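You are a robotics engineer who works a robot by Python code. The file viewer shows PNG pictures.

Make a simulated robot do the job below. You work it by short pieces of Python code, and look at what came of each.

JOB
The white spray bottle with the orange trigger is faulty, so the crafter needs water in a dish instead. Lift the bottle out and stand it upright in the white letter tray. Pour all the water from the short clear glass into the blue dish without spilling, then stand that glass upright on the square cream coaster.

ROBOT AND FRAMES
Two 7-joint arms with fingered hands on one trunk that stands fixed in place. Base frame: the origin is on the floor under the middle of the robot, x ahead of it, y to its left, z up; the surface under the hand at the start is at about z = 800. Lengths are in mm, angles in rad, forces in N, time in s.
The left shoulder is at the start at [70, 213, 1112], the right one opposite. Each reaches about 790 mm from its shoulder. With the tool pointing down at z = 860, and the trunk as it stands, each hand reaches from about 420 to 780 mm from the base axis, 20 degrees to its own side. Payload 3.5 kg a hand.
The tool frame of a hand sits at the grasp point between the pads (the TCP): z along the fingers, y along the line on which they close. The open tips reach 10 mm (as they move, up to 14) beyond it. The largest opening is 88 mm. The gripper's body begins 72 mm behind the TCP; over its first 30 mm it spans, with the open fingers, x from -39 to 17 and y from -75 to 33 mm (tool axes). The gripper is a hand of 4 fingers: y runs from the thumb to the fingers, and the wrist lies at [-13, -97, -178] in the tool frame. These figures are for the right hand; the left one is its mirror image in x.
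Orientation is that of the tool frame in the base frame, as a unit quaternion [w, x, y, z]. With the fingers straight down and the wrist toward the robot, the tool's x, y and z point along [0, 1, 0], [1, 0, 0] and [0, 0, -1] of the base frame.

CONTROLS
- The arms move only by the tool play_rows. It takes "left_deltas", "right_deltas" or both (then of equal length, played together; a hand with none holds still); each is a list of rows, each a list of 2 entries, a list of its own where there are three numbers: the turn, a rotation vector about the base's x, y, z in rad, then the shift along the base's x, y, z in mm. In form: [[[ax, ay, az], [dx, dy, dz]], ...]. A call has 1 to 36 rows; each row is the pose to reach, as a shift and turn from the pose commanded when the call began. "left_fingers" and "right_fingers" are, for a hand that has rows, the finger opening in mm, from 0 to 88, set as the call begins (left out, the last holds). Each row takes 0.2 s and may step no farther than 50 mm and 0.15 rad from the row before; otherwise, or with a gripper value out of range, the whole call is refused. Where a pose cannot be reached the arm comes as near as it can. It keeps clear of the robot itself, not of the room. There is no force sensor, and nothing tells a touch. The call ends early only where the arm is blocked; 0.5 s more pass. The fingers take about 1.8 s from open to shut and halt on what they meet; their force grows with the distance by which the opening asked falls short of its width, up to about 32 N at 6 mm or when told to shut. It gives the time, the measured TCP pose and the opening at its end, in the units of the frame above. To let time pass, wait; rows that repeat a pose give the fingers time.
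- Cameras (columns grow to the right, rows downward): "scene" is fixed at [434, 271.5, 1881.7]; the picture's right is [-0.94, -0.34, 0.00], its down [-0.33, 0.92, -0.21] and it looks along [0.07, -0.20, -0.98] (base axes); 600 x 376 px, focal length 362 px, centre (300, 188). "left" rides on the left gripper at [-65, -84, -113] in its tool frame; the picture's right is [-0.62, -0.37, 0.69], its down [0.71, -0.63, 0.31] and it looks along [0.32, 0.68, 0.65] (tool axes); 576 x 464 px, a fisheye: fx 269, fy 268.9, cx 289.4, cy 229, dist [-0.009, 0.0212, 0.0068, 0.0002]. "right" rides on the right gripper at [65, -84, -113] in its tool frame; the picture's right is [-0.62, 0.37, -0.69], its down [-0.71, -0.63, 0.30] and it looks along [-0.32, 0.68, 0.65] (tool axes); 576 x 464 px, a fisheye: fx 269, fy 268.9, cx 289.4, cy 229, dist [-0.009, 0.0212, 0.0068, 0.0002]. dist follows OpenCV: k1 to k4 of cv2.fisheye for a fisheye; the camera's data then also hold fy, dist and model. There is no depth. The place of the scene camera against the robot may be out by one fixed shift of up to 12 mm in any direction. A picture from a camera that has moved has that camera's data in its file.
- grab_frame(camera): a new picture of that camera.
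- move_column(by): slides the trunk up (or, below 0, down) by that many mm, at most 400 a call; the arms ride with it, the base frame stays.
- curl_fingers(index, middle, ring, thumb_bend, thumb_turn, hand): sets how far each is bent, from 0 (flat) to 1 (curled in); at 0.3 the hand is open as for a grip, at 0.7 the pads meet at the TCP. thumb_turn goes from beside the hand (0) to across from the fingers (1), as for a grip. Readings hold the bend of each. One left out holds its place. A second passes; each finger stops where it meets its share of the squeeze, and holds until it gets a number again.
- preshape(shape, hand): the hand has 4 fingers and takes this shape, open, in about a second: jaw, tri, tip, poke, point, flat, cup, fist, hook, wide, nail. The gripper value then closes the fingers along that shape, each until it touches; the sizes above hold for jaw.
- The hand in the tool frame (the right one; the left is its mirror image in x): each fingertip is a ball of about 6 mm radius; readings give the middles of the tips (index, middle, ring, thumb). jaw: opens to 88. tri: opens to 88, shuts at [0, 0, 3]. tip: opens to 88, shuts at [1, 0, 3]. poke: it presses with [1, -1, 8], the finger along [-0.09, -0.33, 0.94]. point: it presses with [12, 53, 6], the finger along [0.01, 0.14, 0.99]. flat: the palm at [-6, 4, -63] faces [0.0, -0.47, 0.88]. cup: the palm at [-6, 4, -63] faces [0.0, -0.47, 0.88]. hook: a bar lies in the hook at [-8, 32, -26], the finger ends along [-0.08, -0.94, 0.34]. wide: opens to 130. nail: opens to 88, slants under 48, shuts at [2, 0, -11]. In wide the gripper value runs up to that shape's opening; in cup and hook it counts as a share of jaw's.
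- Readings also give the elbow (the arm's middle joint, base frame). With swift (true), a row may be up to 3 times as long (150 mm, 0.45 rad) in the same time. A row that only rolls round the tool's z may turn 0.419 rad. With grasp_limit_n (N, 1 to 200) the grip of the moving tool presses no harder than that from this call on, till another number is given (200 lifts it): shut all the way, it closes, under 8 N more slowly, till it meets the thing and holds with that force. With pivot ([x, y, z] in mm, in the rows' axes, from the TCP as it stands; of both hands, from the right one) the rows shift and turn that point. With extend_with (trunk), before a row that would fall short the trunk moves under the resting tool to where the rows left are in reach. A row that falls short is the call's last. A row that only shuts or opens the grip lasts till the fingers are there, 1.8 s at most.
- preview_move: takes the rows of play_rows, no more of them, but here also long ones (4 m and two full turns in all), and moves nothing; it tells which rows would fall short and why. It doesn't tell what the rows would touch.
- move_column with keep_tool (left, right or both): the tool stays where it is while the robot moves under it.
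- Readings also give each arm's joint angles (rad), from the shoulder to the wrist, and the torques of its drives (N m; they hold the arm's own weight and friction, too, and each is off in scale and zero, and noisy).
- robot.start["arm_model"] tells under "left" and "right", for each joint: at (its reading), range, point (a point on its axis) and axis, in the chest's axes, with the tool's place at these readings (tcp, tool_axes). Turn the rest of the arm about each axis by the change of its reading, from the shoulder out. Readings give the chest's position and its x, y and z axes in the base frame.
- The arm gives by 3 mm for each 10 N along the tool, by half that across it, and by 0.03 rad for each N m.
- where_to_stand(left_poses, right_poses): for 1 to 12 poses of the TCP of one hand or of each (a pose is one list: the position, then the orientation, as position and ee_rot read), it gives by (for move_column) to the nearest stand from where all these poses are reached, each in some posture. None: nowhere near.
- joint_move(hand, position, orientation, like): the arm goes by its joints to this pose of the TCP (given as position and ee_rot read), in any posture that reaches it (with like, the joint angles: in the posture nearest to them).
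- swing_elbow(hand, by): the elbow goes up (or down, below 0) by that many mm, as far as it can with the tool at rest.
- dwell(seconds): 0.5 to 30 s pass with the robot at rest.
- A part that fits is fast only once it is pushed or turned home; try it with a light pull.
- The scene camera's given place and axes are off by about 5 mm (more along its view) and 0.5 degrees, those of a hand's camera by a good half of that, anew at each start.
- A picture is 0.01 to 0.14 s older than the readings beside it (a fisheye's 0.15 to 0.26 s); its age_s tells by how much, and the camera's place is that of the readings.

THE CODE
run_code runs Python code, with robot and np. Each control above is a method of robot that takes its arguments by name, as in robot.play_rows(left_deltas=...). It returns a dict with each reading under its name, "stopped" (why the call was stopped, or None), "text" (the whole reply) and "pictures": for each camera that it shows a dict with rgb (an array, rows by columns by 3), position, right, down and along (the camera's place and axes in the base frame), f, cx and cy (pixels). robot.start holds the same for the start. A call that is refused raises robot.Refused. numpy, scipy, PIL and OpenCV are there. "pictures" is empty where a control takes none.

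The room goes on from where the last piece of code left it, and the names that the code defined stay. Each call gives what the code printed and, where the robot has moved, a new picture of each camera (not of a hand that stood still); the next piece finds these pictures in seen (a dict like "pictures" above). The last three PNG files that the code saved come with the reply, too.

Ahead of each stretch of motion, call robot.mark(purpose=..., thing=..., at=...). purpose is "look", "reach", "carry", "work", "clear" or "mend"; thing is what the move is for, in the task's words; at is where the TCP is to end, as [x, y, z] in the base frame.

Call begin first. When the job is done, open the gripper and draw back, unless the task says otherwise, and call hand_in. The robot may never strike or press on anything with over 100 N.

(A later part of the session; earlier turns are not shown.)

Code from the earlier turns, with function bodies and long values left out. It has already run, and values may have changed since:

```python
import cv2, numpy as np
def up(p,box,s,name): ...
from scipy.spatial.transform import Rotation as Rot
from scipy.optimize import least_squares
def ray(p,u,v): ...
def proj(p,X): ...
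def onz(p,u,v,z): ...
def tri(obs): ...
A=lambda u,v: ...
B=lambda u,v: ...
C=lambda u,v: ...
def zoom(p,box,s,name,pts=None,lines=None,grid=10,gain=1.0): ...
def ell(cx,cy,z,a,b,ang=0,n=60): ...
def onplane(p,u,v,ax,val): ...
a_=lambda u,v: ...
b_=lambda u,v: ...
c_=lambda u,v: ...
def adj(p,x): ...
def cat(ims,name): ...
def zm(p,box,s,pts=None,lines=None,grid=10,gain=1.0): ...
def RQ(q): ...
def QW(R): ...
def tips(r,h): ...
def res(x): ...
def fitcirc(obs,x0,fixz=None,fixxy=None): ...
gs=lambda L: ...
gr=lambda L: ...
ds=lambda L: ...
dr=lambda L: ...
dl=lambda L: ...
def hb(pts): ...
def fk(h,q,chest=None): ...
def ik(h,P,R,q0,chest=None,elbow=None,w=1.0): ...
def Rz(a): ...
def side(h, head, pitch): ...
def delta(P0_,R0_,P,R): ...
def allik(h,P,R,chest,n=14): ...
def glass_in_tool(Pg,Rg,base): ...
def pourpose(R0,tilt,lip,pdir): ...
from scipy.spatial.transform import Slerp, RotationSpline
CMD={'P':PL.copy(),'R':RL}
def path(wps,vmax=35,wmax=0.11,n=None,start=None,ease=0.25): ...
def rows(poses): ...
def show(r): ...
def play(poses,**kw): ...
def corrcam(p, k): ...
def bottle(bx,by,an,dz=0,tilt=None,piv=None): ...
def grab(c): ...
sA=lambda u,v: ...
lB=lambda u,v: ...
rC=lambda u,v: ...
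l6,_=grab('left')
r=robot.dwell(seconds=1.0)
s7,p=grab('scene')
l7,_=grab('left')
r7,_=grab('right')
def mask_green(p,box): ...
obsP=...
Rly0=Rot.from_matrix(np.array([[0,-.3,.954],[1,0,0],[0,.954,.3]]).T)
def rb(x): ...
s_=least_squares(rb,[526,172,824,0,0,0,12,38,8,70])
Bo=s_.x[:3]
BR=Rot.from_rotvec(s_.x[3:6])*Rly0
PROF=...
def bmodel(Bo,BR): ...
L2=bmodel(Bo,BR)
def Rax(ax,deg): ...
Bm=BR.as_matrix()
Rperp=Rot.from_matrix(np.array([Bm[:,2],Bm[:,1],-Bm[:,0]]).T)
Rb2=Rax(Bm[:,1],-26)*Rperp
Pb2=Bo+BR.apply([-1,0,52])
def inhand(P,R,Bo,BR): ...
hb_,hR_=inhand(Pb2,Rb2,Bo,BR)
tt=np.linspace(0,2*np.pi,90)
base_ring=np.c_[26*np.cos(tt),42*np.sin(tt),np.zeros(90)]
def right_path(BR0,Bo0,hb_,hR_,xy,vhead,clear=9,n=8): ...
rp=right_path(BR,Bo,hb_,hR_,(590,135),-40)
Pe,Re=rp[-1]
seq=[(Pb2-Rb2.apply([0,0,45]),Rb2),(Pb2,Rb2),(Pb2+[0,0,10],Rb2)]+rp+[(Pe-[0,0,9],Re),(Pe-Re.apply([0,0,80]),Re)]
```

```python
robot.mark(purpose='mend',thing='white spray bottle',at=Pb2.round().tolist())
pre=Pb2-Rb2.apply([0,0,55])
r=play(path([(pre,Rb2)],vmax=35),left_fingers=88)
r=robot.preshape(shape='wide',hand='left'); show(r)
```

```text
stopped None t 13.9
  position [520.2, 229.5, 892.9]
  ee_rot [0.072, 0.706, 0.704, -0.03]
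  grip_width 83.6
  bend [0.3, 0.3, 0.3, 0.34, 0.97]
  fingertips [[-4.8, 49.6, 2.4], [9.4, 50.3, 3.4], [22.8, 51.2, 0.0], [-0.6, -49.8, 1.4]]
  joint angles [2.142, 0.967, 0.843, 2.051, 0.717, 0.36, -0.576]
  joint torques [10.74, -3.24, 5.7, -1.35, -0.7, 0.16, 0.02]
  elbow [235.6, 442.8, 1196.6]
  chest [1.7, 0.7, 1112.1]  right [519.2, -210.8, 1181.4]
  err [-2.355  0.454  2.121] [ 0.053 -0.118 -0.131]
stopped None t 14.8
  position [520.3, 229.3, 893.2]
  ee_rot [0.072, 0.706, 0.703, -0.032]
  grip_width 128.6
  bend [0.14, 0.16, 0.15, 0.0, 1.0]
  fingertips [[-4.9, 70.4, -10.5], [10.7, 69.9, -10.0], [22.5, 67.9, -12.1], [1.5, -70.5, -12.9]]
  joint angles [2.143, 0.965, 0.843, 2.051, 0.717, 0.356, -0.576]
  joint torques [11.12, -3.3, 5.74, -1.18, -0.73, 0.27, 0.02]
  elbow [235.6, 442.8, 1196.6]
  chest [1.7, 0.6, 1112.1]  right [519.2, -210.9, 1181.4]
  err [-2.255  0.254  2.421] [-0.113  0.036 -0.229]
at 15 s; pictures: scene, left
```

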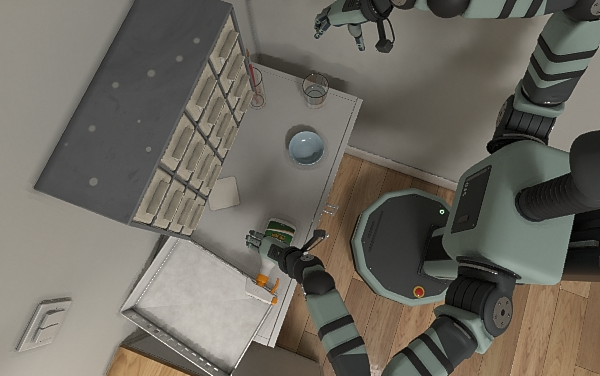

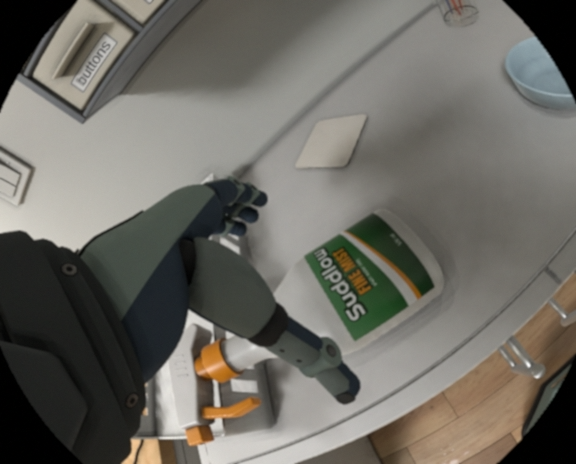

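```python
l8,_=grab('left'); s8,_=grab('scene')
L2=bmodel(Bo,BR)
zm(l8,(160,190,470,460),4,lines=L2,pts=np.r_[tips(r,'left'),[obsP['TL'],obsP['TR'],obsP['BL'],obsP['trig']]],gain=1.15).save('a.png')
zm(s8,(225,205,335,315),8,lines=L2,pts=tips(r,'left'),gain=1.1).save('b.png')
```

```text
at 15 s; pictures: a.png, b.png
```

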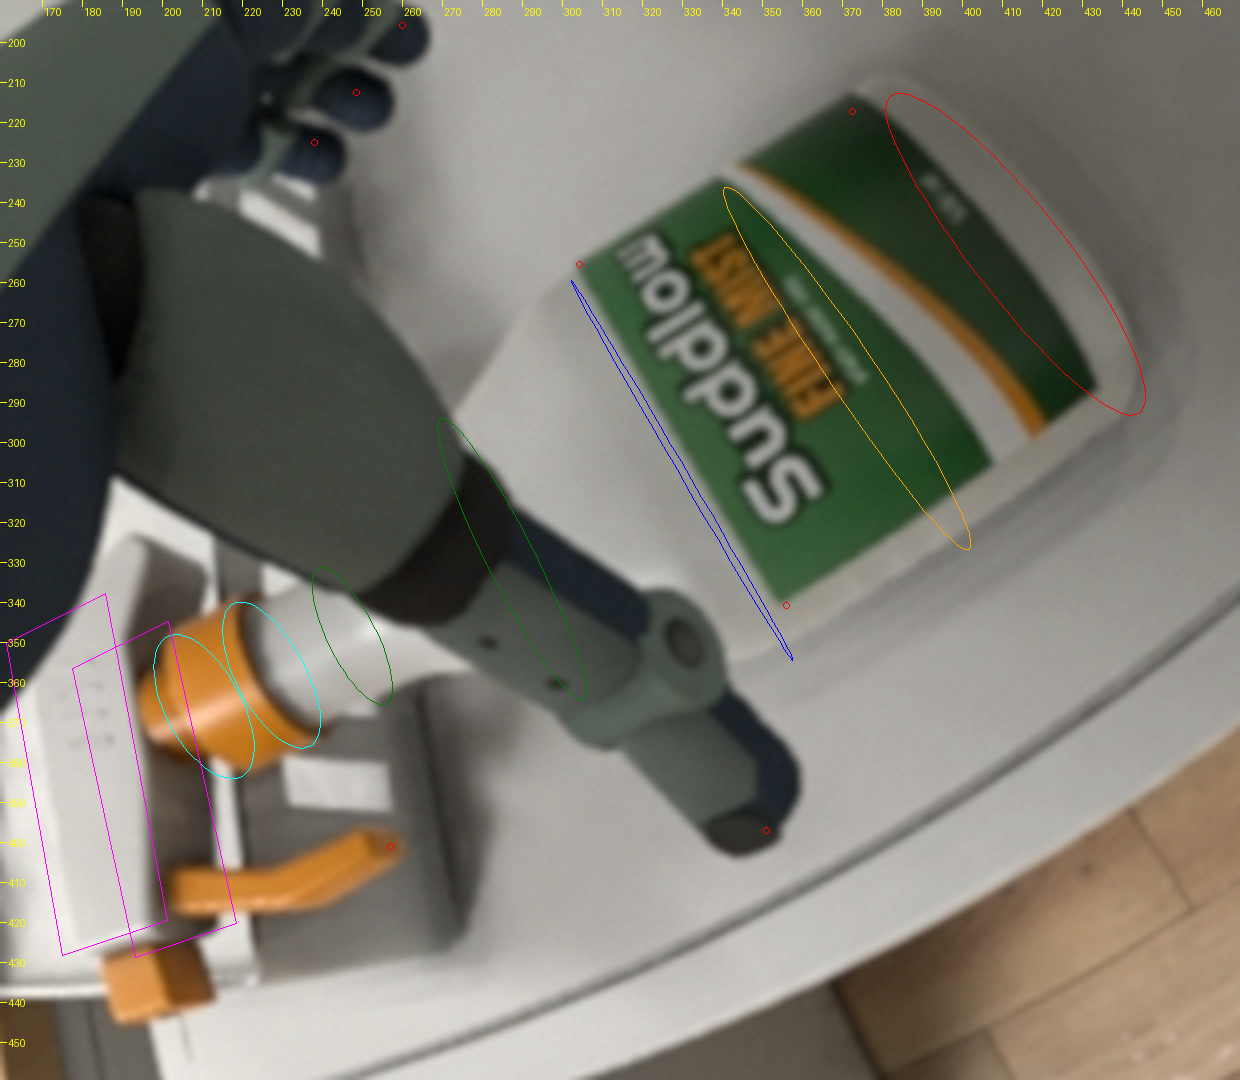

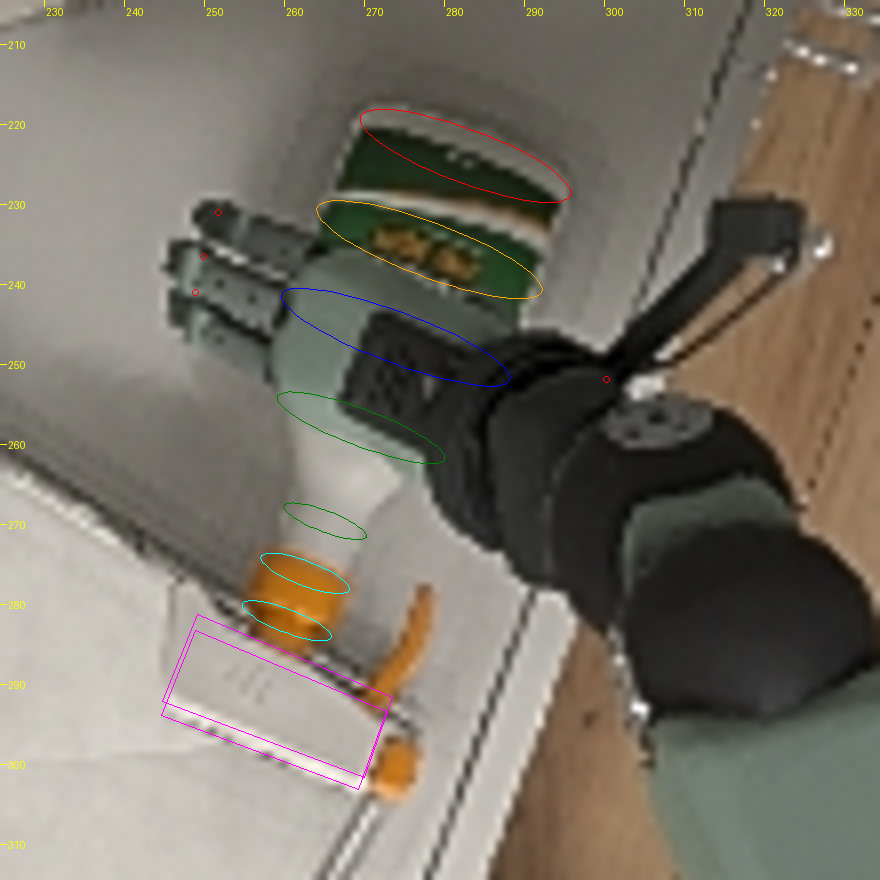

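```python
l8p=lambda u,v:(160+u/4-.5,190+v/4-.5)
s8p=lambda u,v:(225+u/8-.5,205+v/8-.5)
OB={'TL':[(l7,*lB(1027,491)),(l8,*l8p(577,264)),(s7,*sA(944,418))],
 'TR':[(l7,*lB(1220,695)),(l8,*l8p(783,603)),(s7,*sA(1102,474))],
 'BL':[(l7,*lB(1193,322)),(l8,*l8p(855,93)),(s8,*s8p(366,127))],
 'BR':[(l7,*lB(1396,521)),(l8,*l8p(1098,388)),(s8,*s8p(562,203))],
 'trig':[(l7,*lB(979,895)),(l8,*l8p(390,845)),(s7,*sA(1039,652))],
 'col':[(l7,*lB(838,824)),(l8,*l8p(238,690)),(s7,*sA(944,652))]}
for k,o in OB.items(): print(k,tri(o))
def lp(x,k):
    lu,lv,w0,w1,tv,tw,cw=x
    return {'TL':[lu,lv,w1],'TR':[lu,-lv,w1],'BL':[lu,lv,w0],'BR':[lu,-lv,w0],'trig':[0,tv,tw],'col':[0,0,cw]}[k]
def rb(x):
    R=Rot.from_rotvec(x[3:6])*Rly0; T=lambda p:R.apply(p)+x[:3]; out=[]
    for k,o in OB.items():
        for p,u,v in o: out+=list(proj(p,T(lp(x[6:],k)))[0]-[u,v])
    low=T(np.c_[25*np.cos(tt),41*np.sin(tt),np.full(90,1.5)])[:,2].min()
    return np.r_[out,(low-800)/1.5,(x[10]+40.4)/2,(x[11]-152)/2,(x[12]-172.5)/2,(x[8]-8)/2]
s_=least_squares(rb,[526,172,824,0,0,0,12,38,8,70,-40,152,172]); print(s_.x,np.std(s_.fun),s_.fun[-5:])
Bo=s_.x[:3]; BR=Rot.from_rotvec(s_.x[3:6])*Rly0; print(BR.as_matrix()); BL_=s_.x[6:]
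print(Bo+BR.apply([0,0,52]))
```

```text
TL (array([562.589, 235.318, 860.836]), [[-0.3, -0.1], [0.2, -0.1], [0.1, 0.1]])
TR (array([485.888, 234.06 , 856.588]), [[0.3, 0.4], [0.3, 0.1], [-0.3, -0.1]])
BL (array([563.226, 175.883, 843.049]), [[0.9, 0.4], [-1.1, 0.7], [-0.3, -0.3]])
BR (array([487.475, 176.919, 838.105]), [[-0.2, 0.4], [0.6, 0.7], [-0.2, -0.2]])
trig (array([483.449, 318.647, 862.722]), [[-0.2, -0.2], [0.0, 0.2], [0.1, -0.0]])
col (array([522.531, 332.942, 875.672]), [[-0.3, 0.3], [0.6, -0.9], [0.2, 0.1]])
[527.428 171.577 823.555  -0.002  -0.107  -0.007  14.274  37.561   9.173  70.808 -40.641 152.303 170.959] 0.4866001052350578 [-0.082 -0.121  0.151 -0.771  0.587]
[[-0.104  0.994 -0.026]
 [-0.298 -0.007  0.955]
 [ 0.949  0.107  0.297]]
[526.101 221.216 838.99 ]
at 15 s; pictures: none, as the robot has not moved
```

```python
OFF=np.array(r['left_position'])-CMD['P']
Pb2=np.array([525.8,221,836.])
r=play(path([(Pb2-OFF,Rb2)],vmax=18),left_fingers=112)
print('true err',np.array(r['left_position'])-Pb2)
r=play([(CMD['P'],CMD['R'])],left_fingers=0)
l9,_=grab('left'); s9,_=grab('scene')
zm(l9,(130,130,470,460),4,lines=bmodel(Bo,BR),pts=np.r_[tips(r,'left'),[BR.apply(lp(BL_,k))+Bo for k in OB]],gain=1.15).save('a.png')
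```

```text
stopped None t 16.3
  position [526.9, 220.8, 836.1]
  ee_rot [0.072, 0.706, 0.704, -0.031]
  grip_width 112.0
  bend [0.22, 0.22, 0.2, 0.0, 1.0]
  fingertips [[-4.6, 60.9, -4.9], [8.8, 61.7, -3.8], [22.8, 62.1, -7.1], [0.8, -62.2, -6.0]]
  joint angles [1.96, 0.915, 0.829, 1.984, 0.564, 0.459, -0.642]
  joint torques [11.81, -1.89, 5.17, -0.64, -0.83, 0.21, -0.04]
  elbow [261.6, 435.0, 1172.9]
  chest [1.9, 0.7, 1111.9]  right [519.1, -210.8, 1181.4]
  err [-1.155  0.054  2.521] [-0.028 -0.037 -0.139]
true err [ 1.1 -0.2  0.1]
stopped None t 18.2
  position [526.5, 220.6, 836.5]
  ee_rot [0.073, 0.706, 0.704, -0.032]
  grip_width 78.9
  bend [0.34, 0.37, 0.39, 0.33, 0.97]
  fingertips [[-5.1, 46.5, 3.0], [9.3, 42.1, 3.4], [22.8, 41.0, 0.0], [-0.6, -46.9, 1.6]]
  joint angles [1.96, 0.915, 0.829, 1.984, 0.564, 0.457, -0.642]
  joint torques [11.59, -2.02, 5.2, -0.83, -0.55, 0.26, 0.02]
  elbow [261.6, 435.0, 1172.9]
  chest [1.3, 0.5, 1111.9]  right [518.9, -211.0, 1181.6]
  err [-1.555 -0.146  2.921] [-0.19  -0.037 -0.144]
at 18 s; pictures: scene, left, a.png
```

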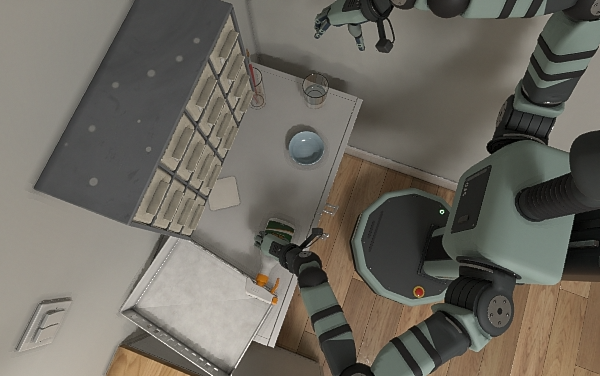

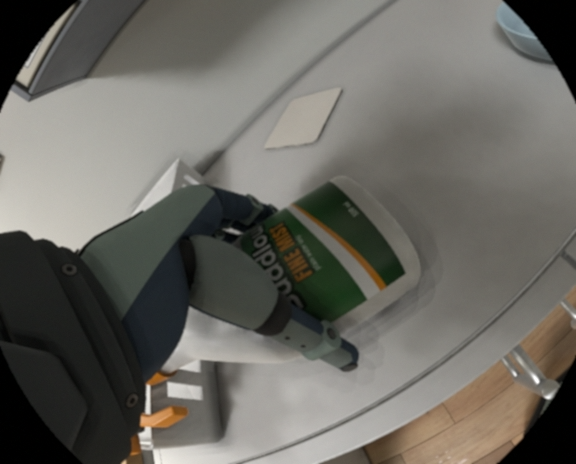

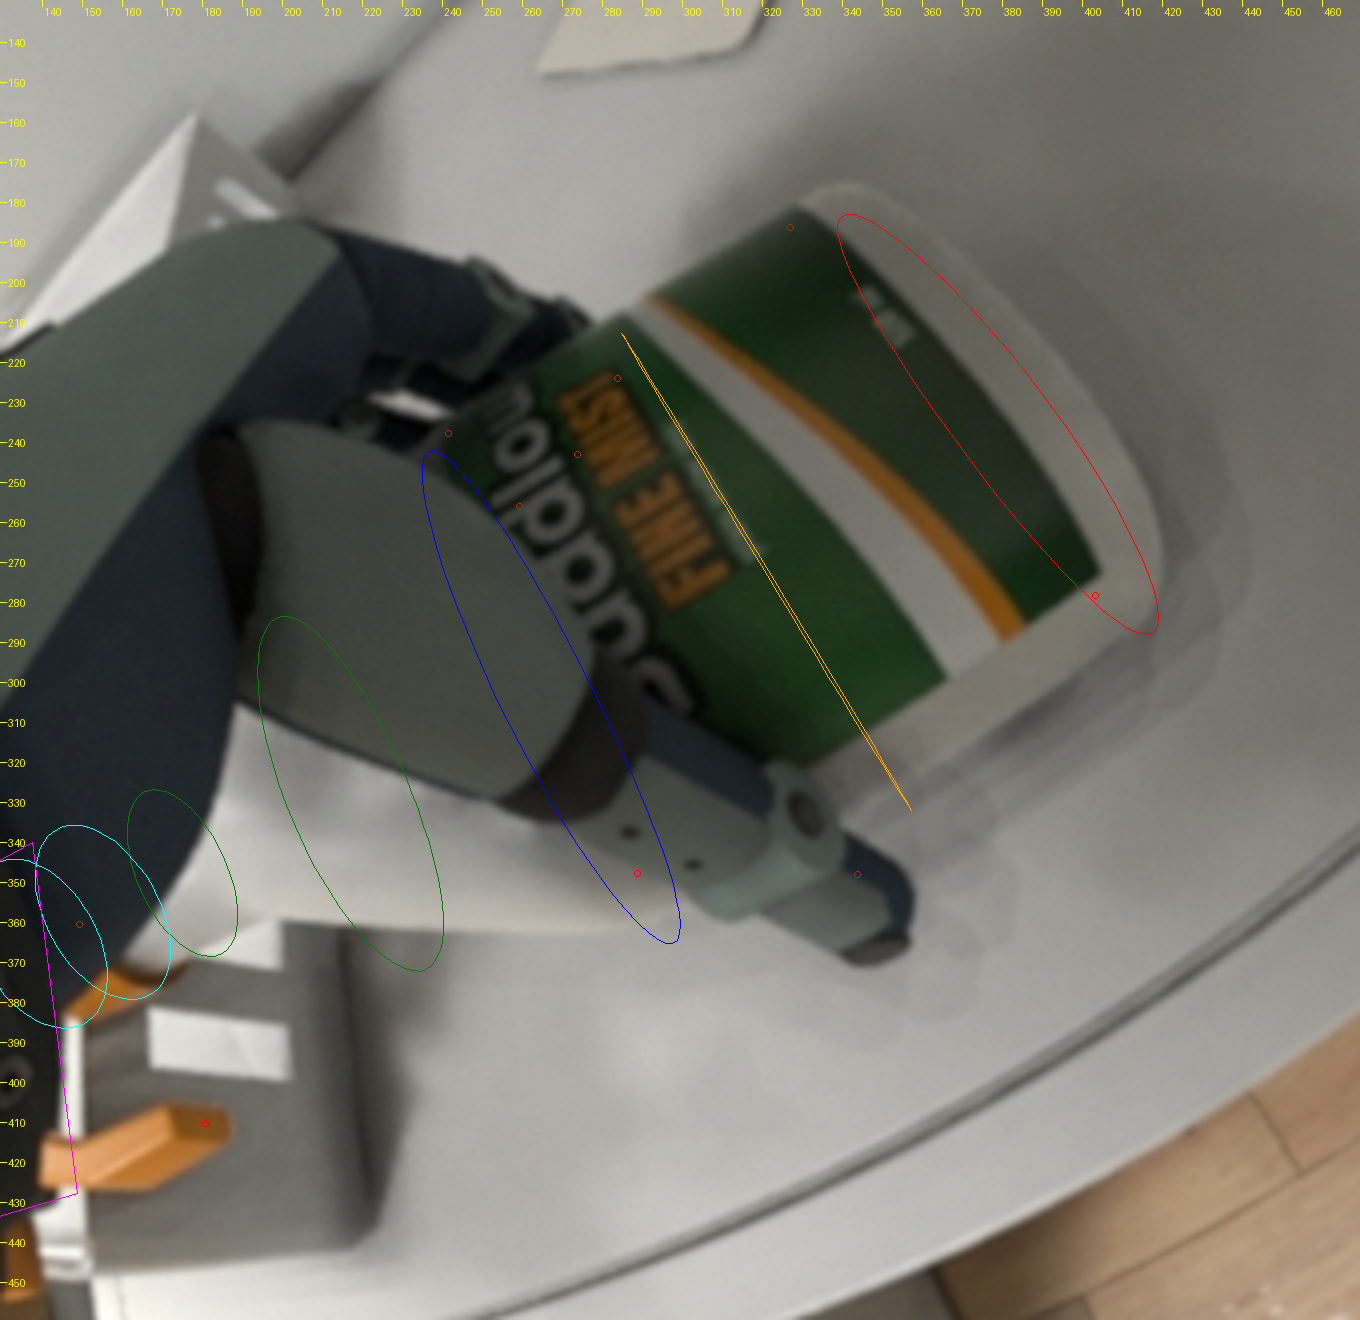

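```python
Pm=np.array(r['left_position']); Rm=RQ(r['left_ee_rot'])
Bo=Bo+[1.2,-0.5,0]
hb_,hR_=inhand(Pm,Rm,Bo,BR)
robot.mark(purpose='mend',thing='white spray bottle',at=[590,135,852])
r=play(path([(CMD['P']+[0,-3,12],Rax([1,0,0],4)*CMD['R'])],n=5))
l10,_=grab('left')
cat([zm(l9,(130,130,470,460),2,gain=1.15),zm(l10,(130,130,470,460),2,gain=1.15)],'a.png')
print(mask_green(l9,(230,170,420,330)),mask_green(l10,(230,170,420,330)))
```

```text
stopped None t 19.6
  position [525.9, 217.3, 846.6]
  ee_rot [0.049, 0.709, 0.704, -0.007]
  grip_width 83.3
  bend [0.36, 0.38, 0.4, 0.33, 0.98]
  fingertips [[-4.2, 43.2, 3.9], [9.9, 40.9, 3.5], [22.9, 39.3, -0.5], [0.2, -44.2, 3.2]]
  joint angles [2.002, 0.86, 0.836, 2.011, 0.661, 0.49, -0.576]
  joint torques [14.4, -2.71, 6.96, -1.36, -0.93, 0.74, -0.03]
  elbow [267.9, 423.0, 1183.1]
  chest [2.9, 1.2, 1112.2]  right [519.6, -210.7, 1181.3]
  err [-2.155 -0.446  1.021] [-0.208 -0.12  -0.271]
(array([328.07, 258.27]), 6274) (array([326.42, 259.02]), 6180)
at 20 s; pictures: scene, left, a.png
```

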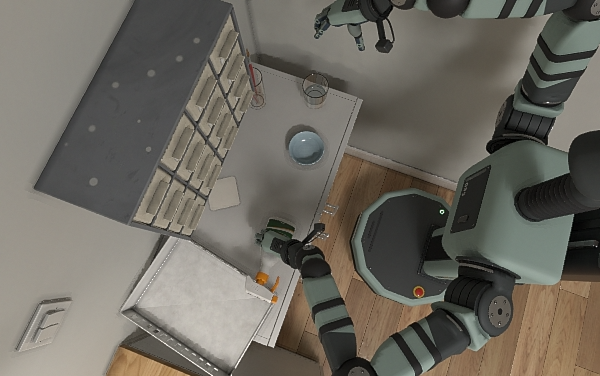

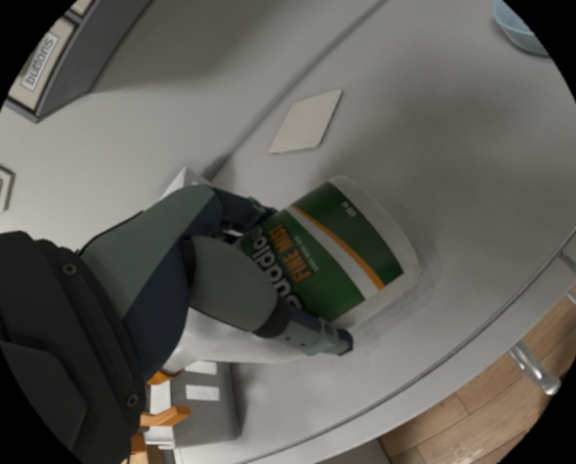

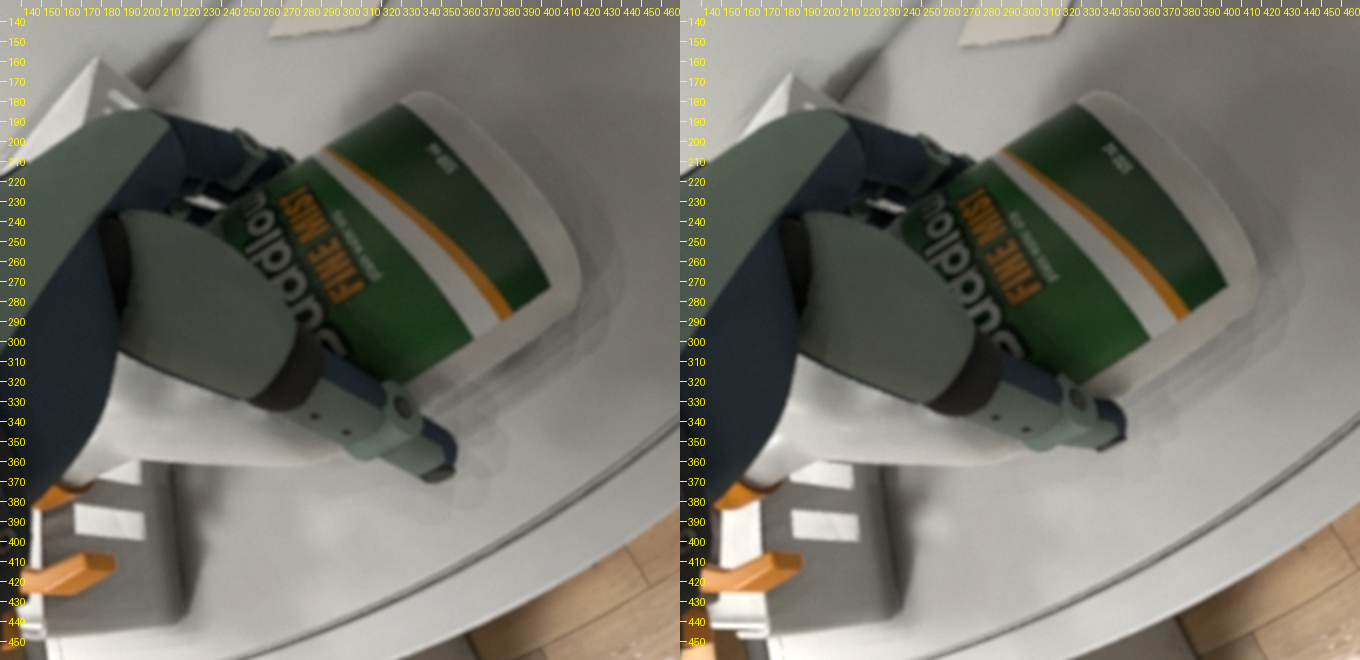

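```python
Pm=np.array(r['left_position']); Rm=RQ(r['left_ee_rot']); OFF=Pm-CMD['P']
Bo1=Pm+Rm.apply(hb_); BR1=Rm*hR_
rp=right_path(BR1,Bo1,hb_,hR_,(590,135),-40,clear=10)
ps=path([(p-OFF,R) for p,R in rp],vmax=12,wmax=0.075)
print(len(ps),robot.preview_move(left_deltas=rows(ps))['text'])
r=play(ps)
l11,_=grab('left'); s11,_=grab('scene'); r11,_=grab('right')
Pm=np.array(r['left_position']); Rm=RQ(r['left_ee_rot']); Bo1=Pm+Rm.apply(hb_); BR1=Rm*hR_
L2=bmodel(Bo1,BR1); print(Bo1,BR1.as_matrix())
cat([zm(l11,(130,130,470,460),2,lines=L2,gain=1.15),zm(s11,(225,150,325,250),6,lines=L2,gain=1.15),zm(r11,(0,10,110,180),4,lines=L2,gain=1.3)],'a.png')
```

```text
24 every row is in reach
left fingertips at the last pose, as now bent (base frame): [[627.0, 113.0, 856.0], [629.0, 119.0, 868.0], [629.0, 122.0, 882.0], [558.0, 166.0, 860.0]]
stopped None t 24.5
  position [591.2, 136.6, 862.3]
  ee_rot [-0.237, 0.761, 0.377, 0.472]
  grip_width 83.5
  bend [0.36, 0.38, 0.41, 0.33, 0.98]
  fingertips [[-5.1, 42.9, 4.1], [8.9, 39.6, 3.6], [22.9, 38.4, -0.2], [0.3, -44.9, 2.8]]
  joint angles [1.885, -0.061, 0.686, 1.709, 1.225, 0.899, -0.674]
  joint torques [16.57, 1.16, 2.84, -2.91, 1.34, 1.21, -0.08]
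  elbow [355.4, 176.6, 1179.9]
  chest [4.1, -1.7, 1110.9]  right [520.5, -213.3, 1181.3]
  err [-1.585 -1.248  2.15 ] [-0.392  0.151  0.066]
[590.438 133.847 811.149] [[-0.642  0.767  0.003]
 [-0.767 -0.642  0.007]
 [ 0.007  0.002  1.   ]]
at 25 s; pictures: scene, left, a.png
```

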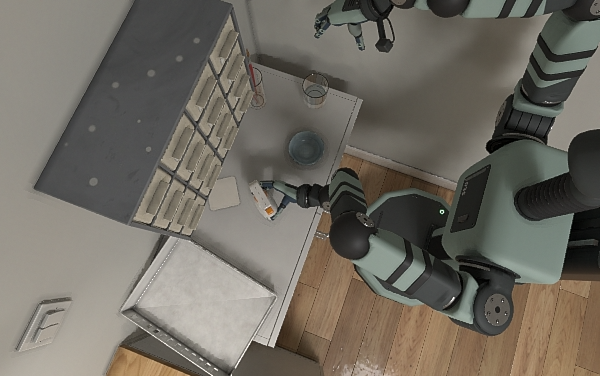

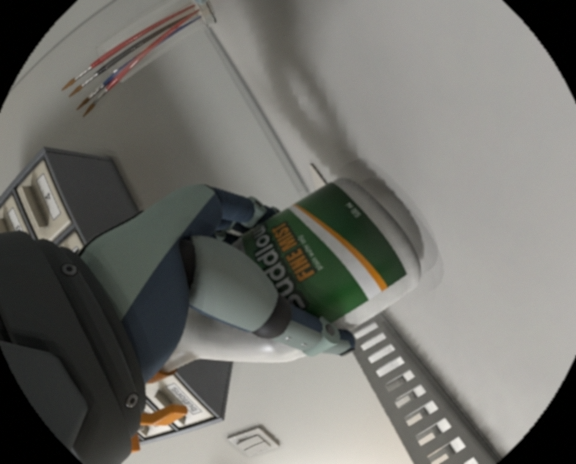

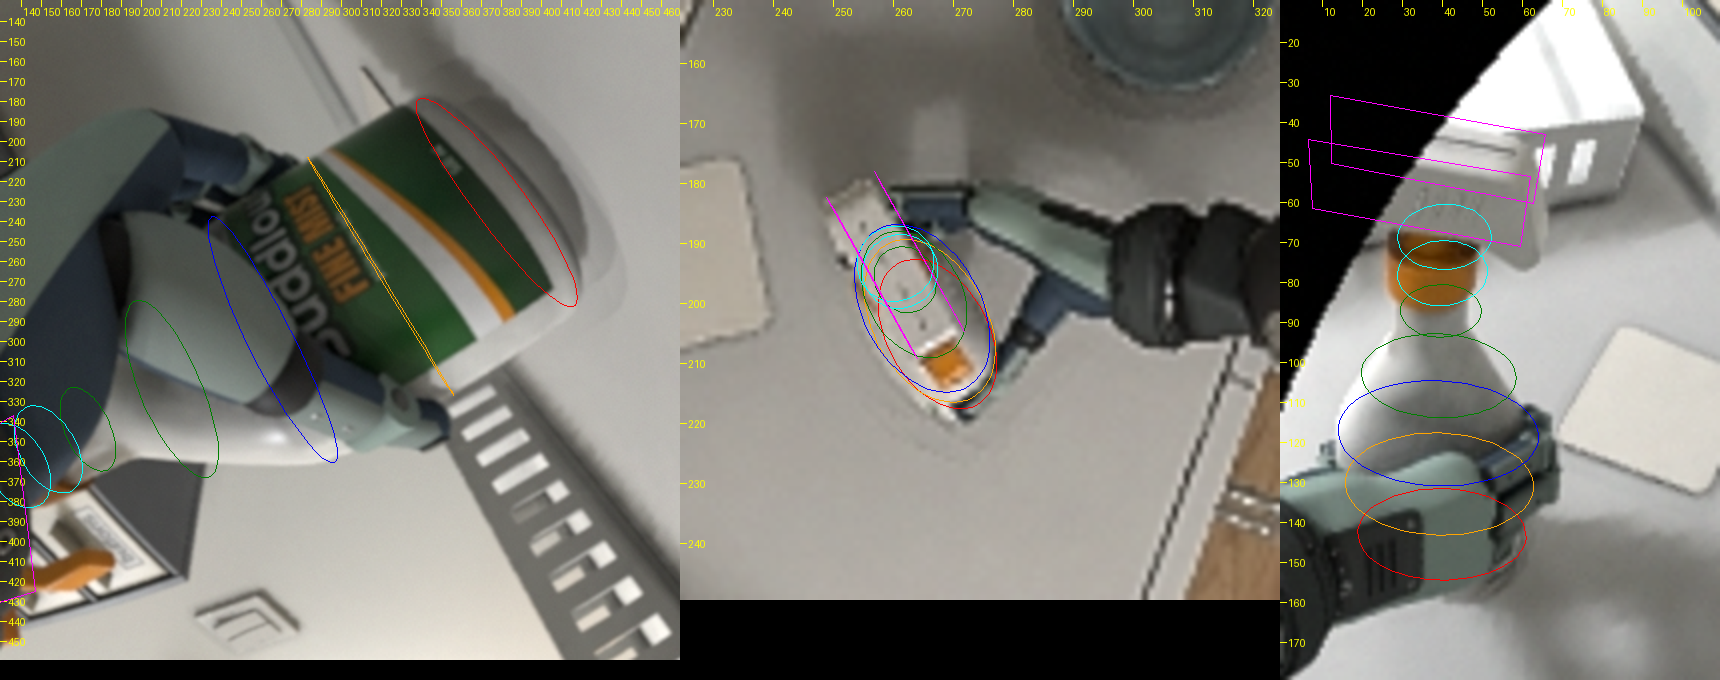

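```python
r=play(path([(CMD['P']+[0,0,-10.5],CMD['R'])],n=5))
l12,_=grab('left'); print(mask_green(l11,(230,170,420,330)),mask_green(l12,(230,170,420,330)))
zm(l12,(130,130,470,460),3,gain=1.15).save('a.png')
```

```text
stopped None t 25.9
  position [590.4, 137.2, 855.3]
  ee_rot [-0.236, 0.759, 0.377, 0.475]
  grip_width 83.4
  bend [0.36, 0.38, 0.4, 0.33, 0.99]
  fingertips [[-3.5, 42.4, 4.8], [8.9, 39.6, 3.6], [23.5, 39.1, 1.0], [1.0, -44.8, 3.2]]
  joint angles [1.859, -0.072, 0.672, 1.686, 1.222, 0.913, -0.667]
  joint torques [12.03, 0.73, 2.86, -1.19, 0.31, -0.08, 0.09]
  elbow [356.6, 174.2, 1173.7]
  chest [2.1, -1.0, 1113.0]  right [517.7, -214.4, 1181.9]
  err [-2.385 -0.648  5.65 ] [-0.296 -0.262  0.016]
(array([333.75, 255.91]), 6849) (array([331.37, 258.96]), 6409)
at 26 s; pictures: scene, left, a.png
```

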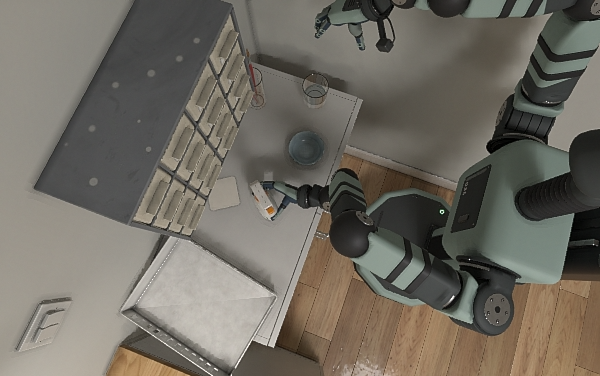

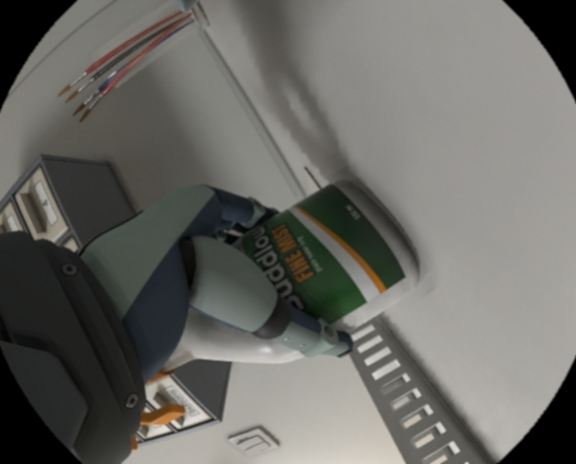

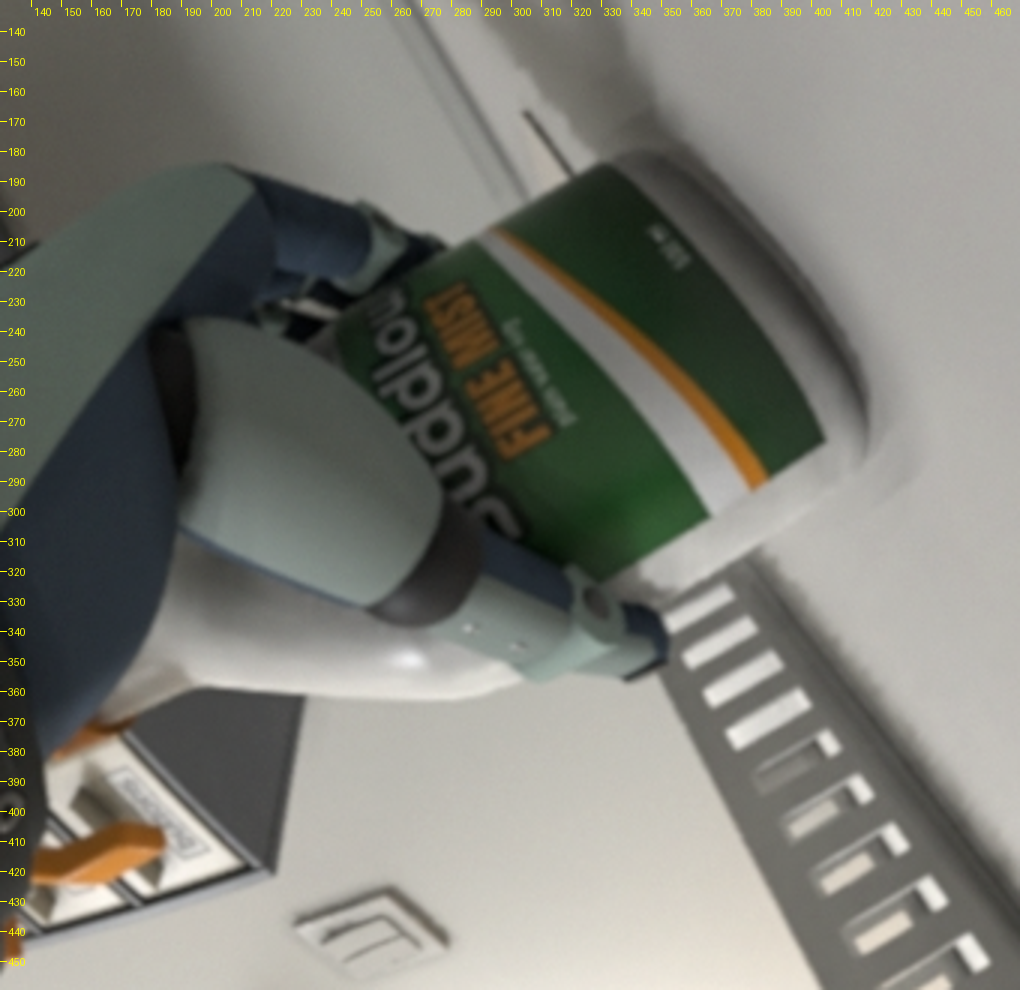

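```python
r=play([(CMD['P'],CMD['R'])],left_fingers=118)
back=CMD['P']-CMD['R'].apply([0,0,62])
r=play(path([(back,CMD['R'])],vmax=22))
l13,_=grab('left'); s13,_=grab('scene'); r13,_=grab('right')
Bo2=np.array([590,134.5,800.]); BR2=Rz(np.radians(-130))
L2=bmodel(Bo2,BR2)
cat([zm(l13,(130,130,470,460),2,lines=L2,gain=1.15),zm(s13,(225,150,325,250),6,lines=L2,gain=1.15),zm(r13,(0,10,110,180),4,lines=L2,gain=1.3)],'a.png')
```

```text
stopped None t 27.6
  position [591.7, 138.0, 851.9]
  ee_rot [-0.239, 0.76, 0.375, 0.475]
  grip_width 118.7
  bend [0.19, 0.2, 0.17, 0.0, 1.0]
  fingertips [[-5.6, 64.5, -8.0], [10.3, 64.4, -5.7], [23.0, 65.7, -8.9], [1.0, -65.8, -8.6]]
  joint angles [1.852, -0.077, 0.668, 1.679, 1.222, 0.909, -0.672]
  joint torques [14.76, 1.06, 2.47, -1.78, 0.65, 0.52, 0.06]
  elbow [357.1, 173.8, 1170.5]
  chest [2.3, -1.0, 1112.9]  right [517.8, -214.4, 1182.0]
  err [-1.085  0.152  2.25 ] [ 0.047 -0.024 -0.038]
stopped None t 29.5
  position [557.4, 92.5, 877.0]
  ee_rot [-0.239, 0.76, 0.374, 0.474]
  grip_width 118.2
  bend [0.19, 0.2, 0.17, 0.0, 1.0]
  fingertips [[-5.6, 64.5, -8.0], [10.3, 64.4, -5.7], [22.2, 66.4, -9.5], [1.0, -65.8, -8.6]]
  joint angles [1.948, -0.262, 0.696, 1.759, 1.388, 0.745, -0.421]
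  joint torques [12.96, 2.5, 1.92, -1.62, 0.86, 0.49, 0.02]
  elbow [338.1, 121.2, 1195.1]
  chest [2.7, -1.6, 1111.4]  right [517.8, -214.8, 1181.9]
  err [-1.808 -0.78   0.327] [ 0.058  0.091 -0.098]
at 30 s; pictures: scene, left, a.png
```

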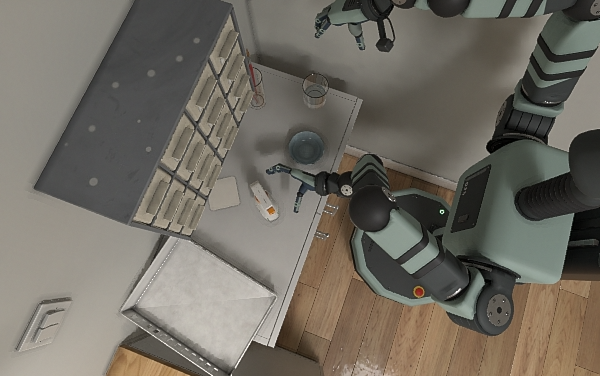

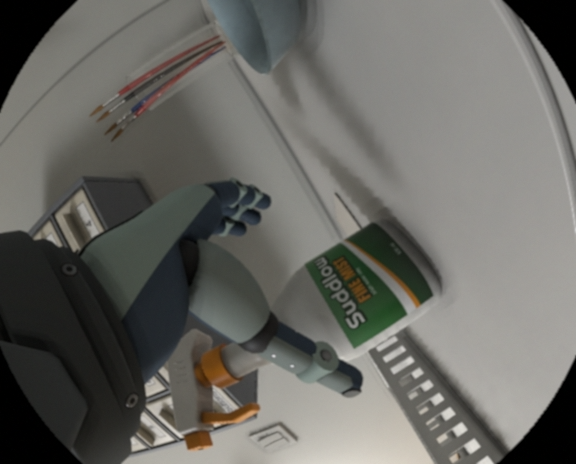

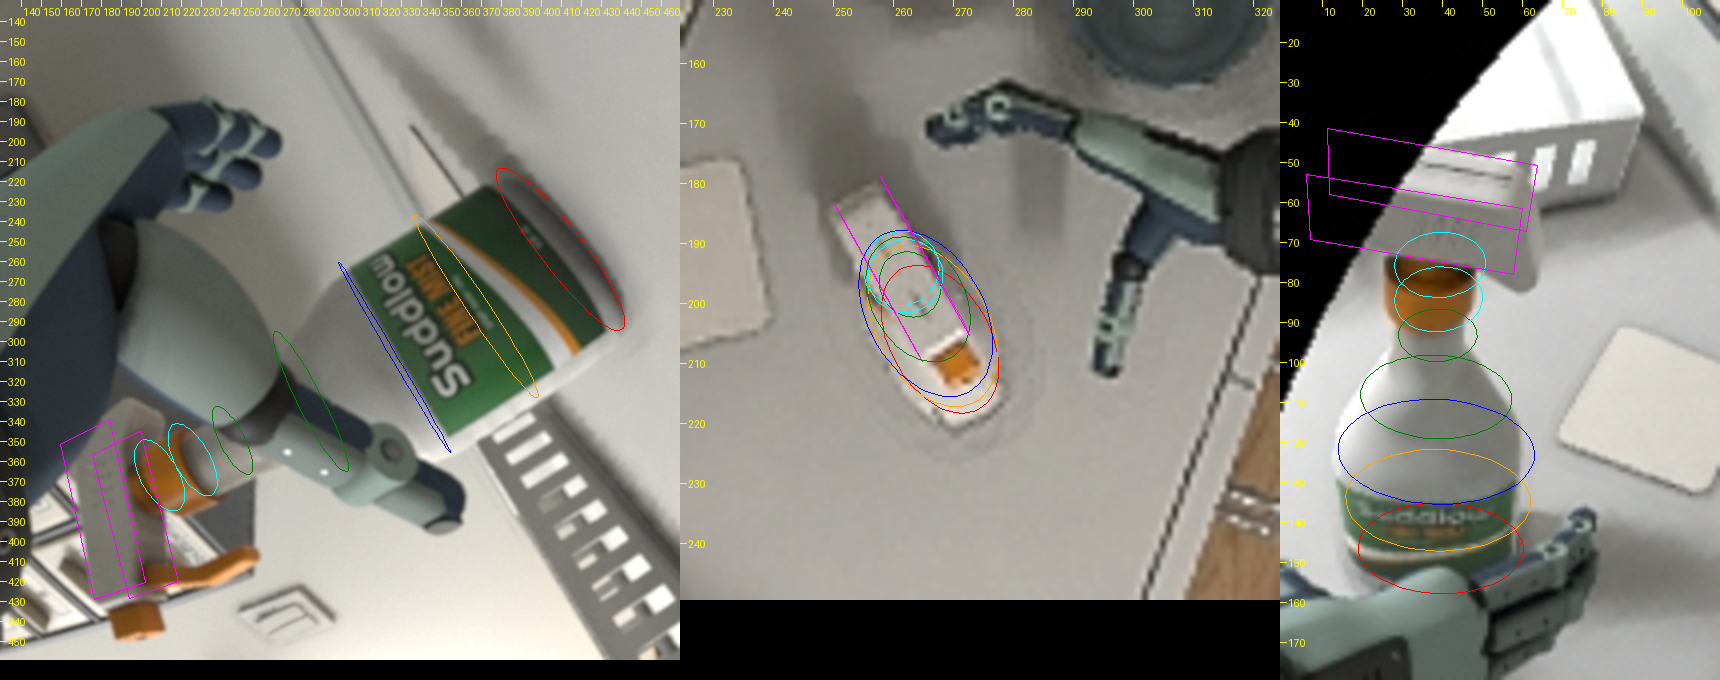

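```python
zm(s13,(105,215,300,376),7,gain=1.1).save('a.png')
zm(l13,(160,200,460,464),4,gain=1.15).save('b.png')
```

```text
at 30 s; pictures: a.png, b.png
```

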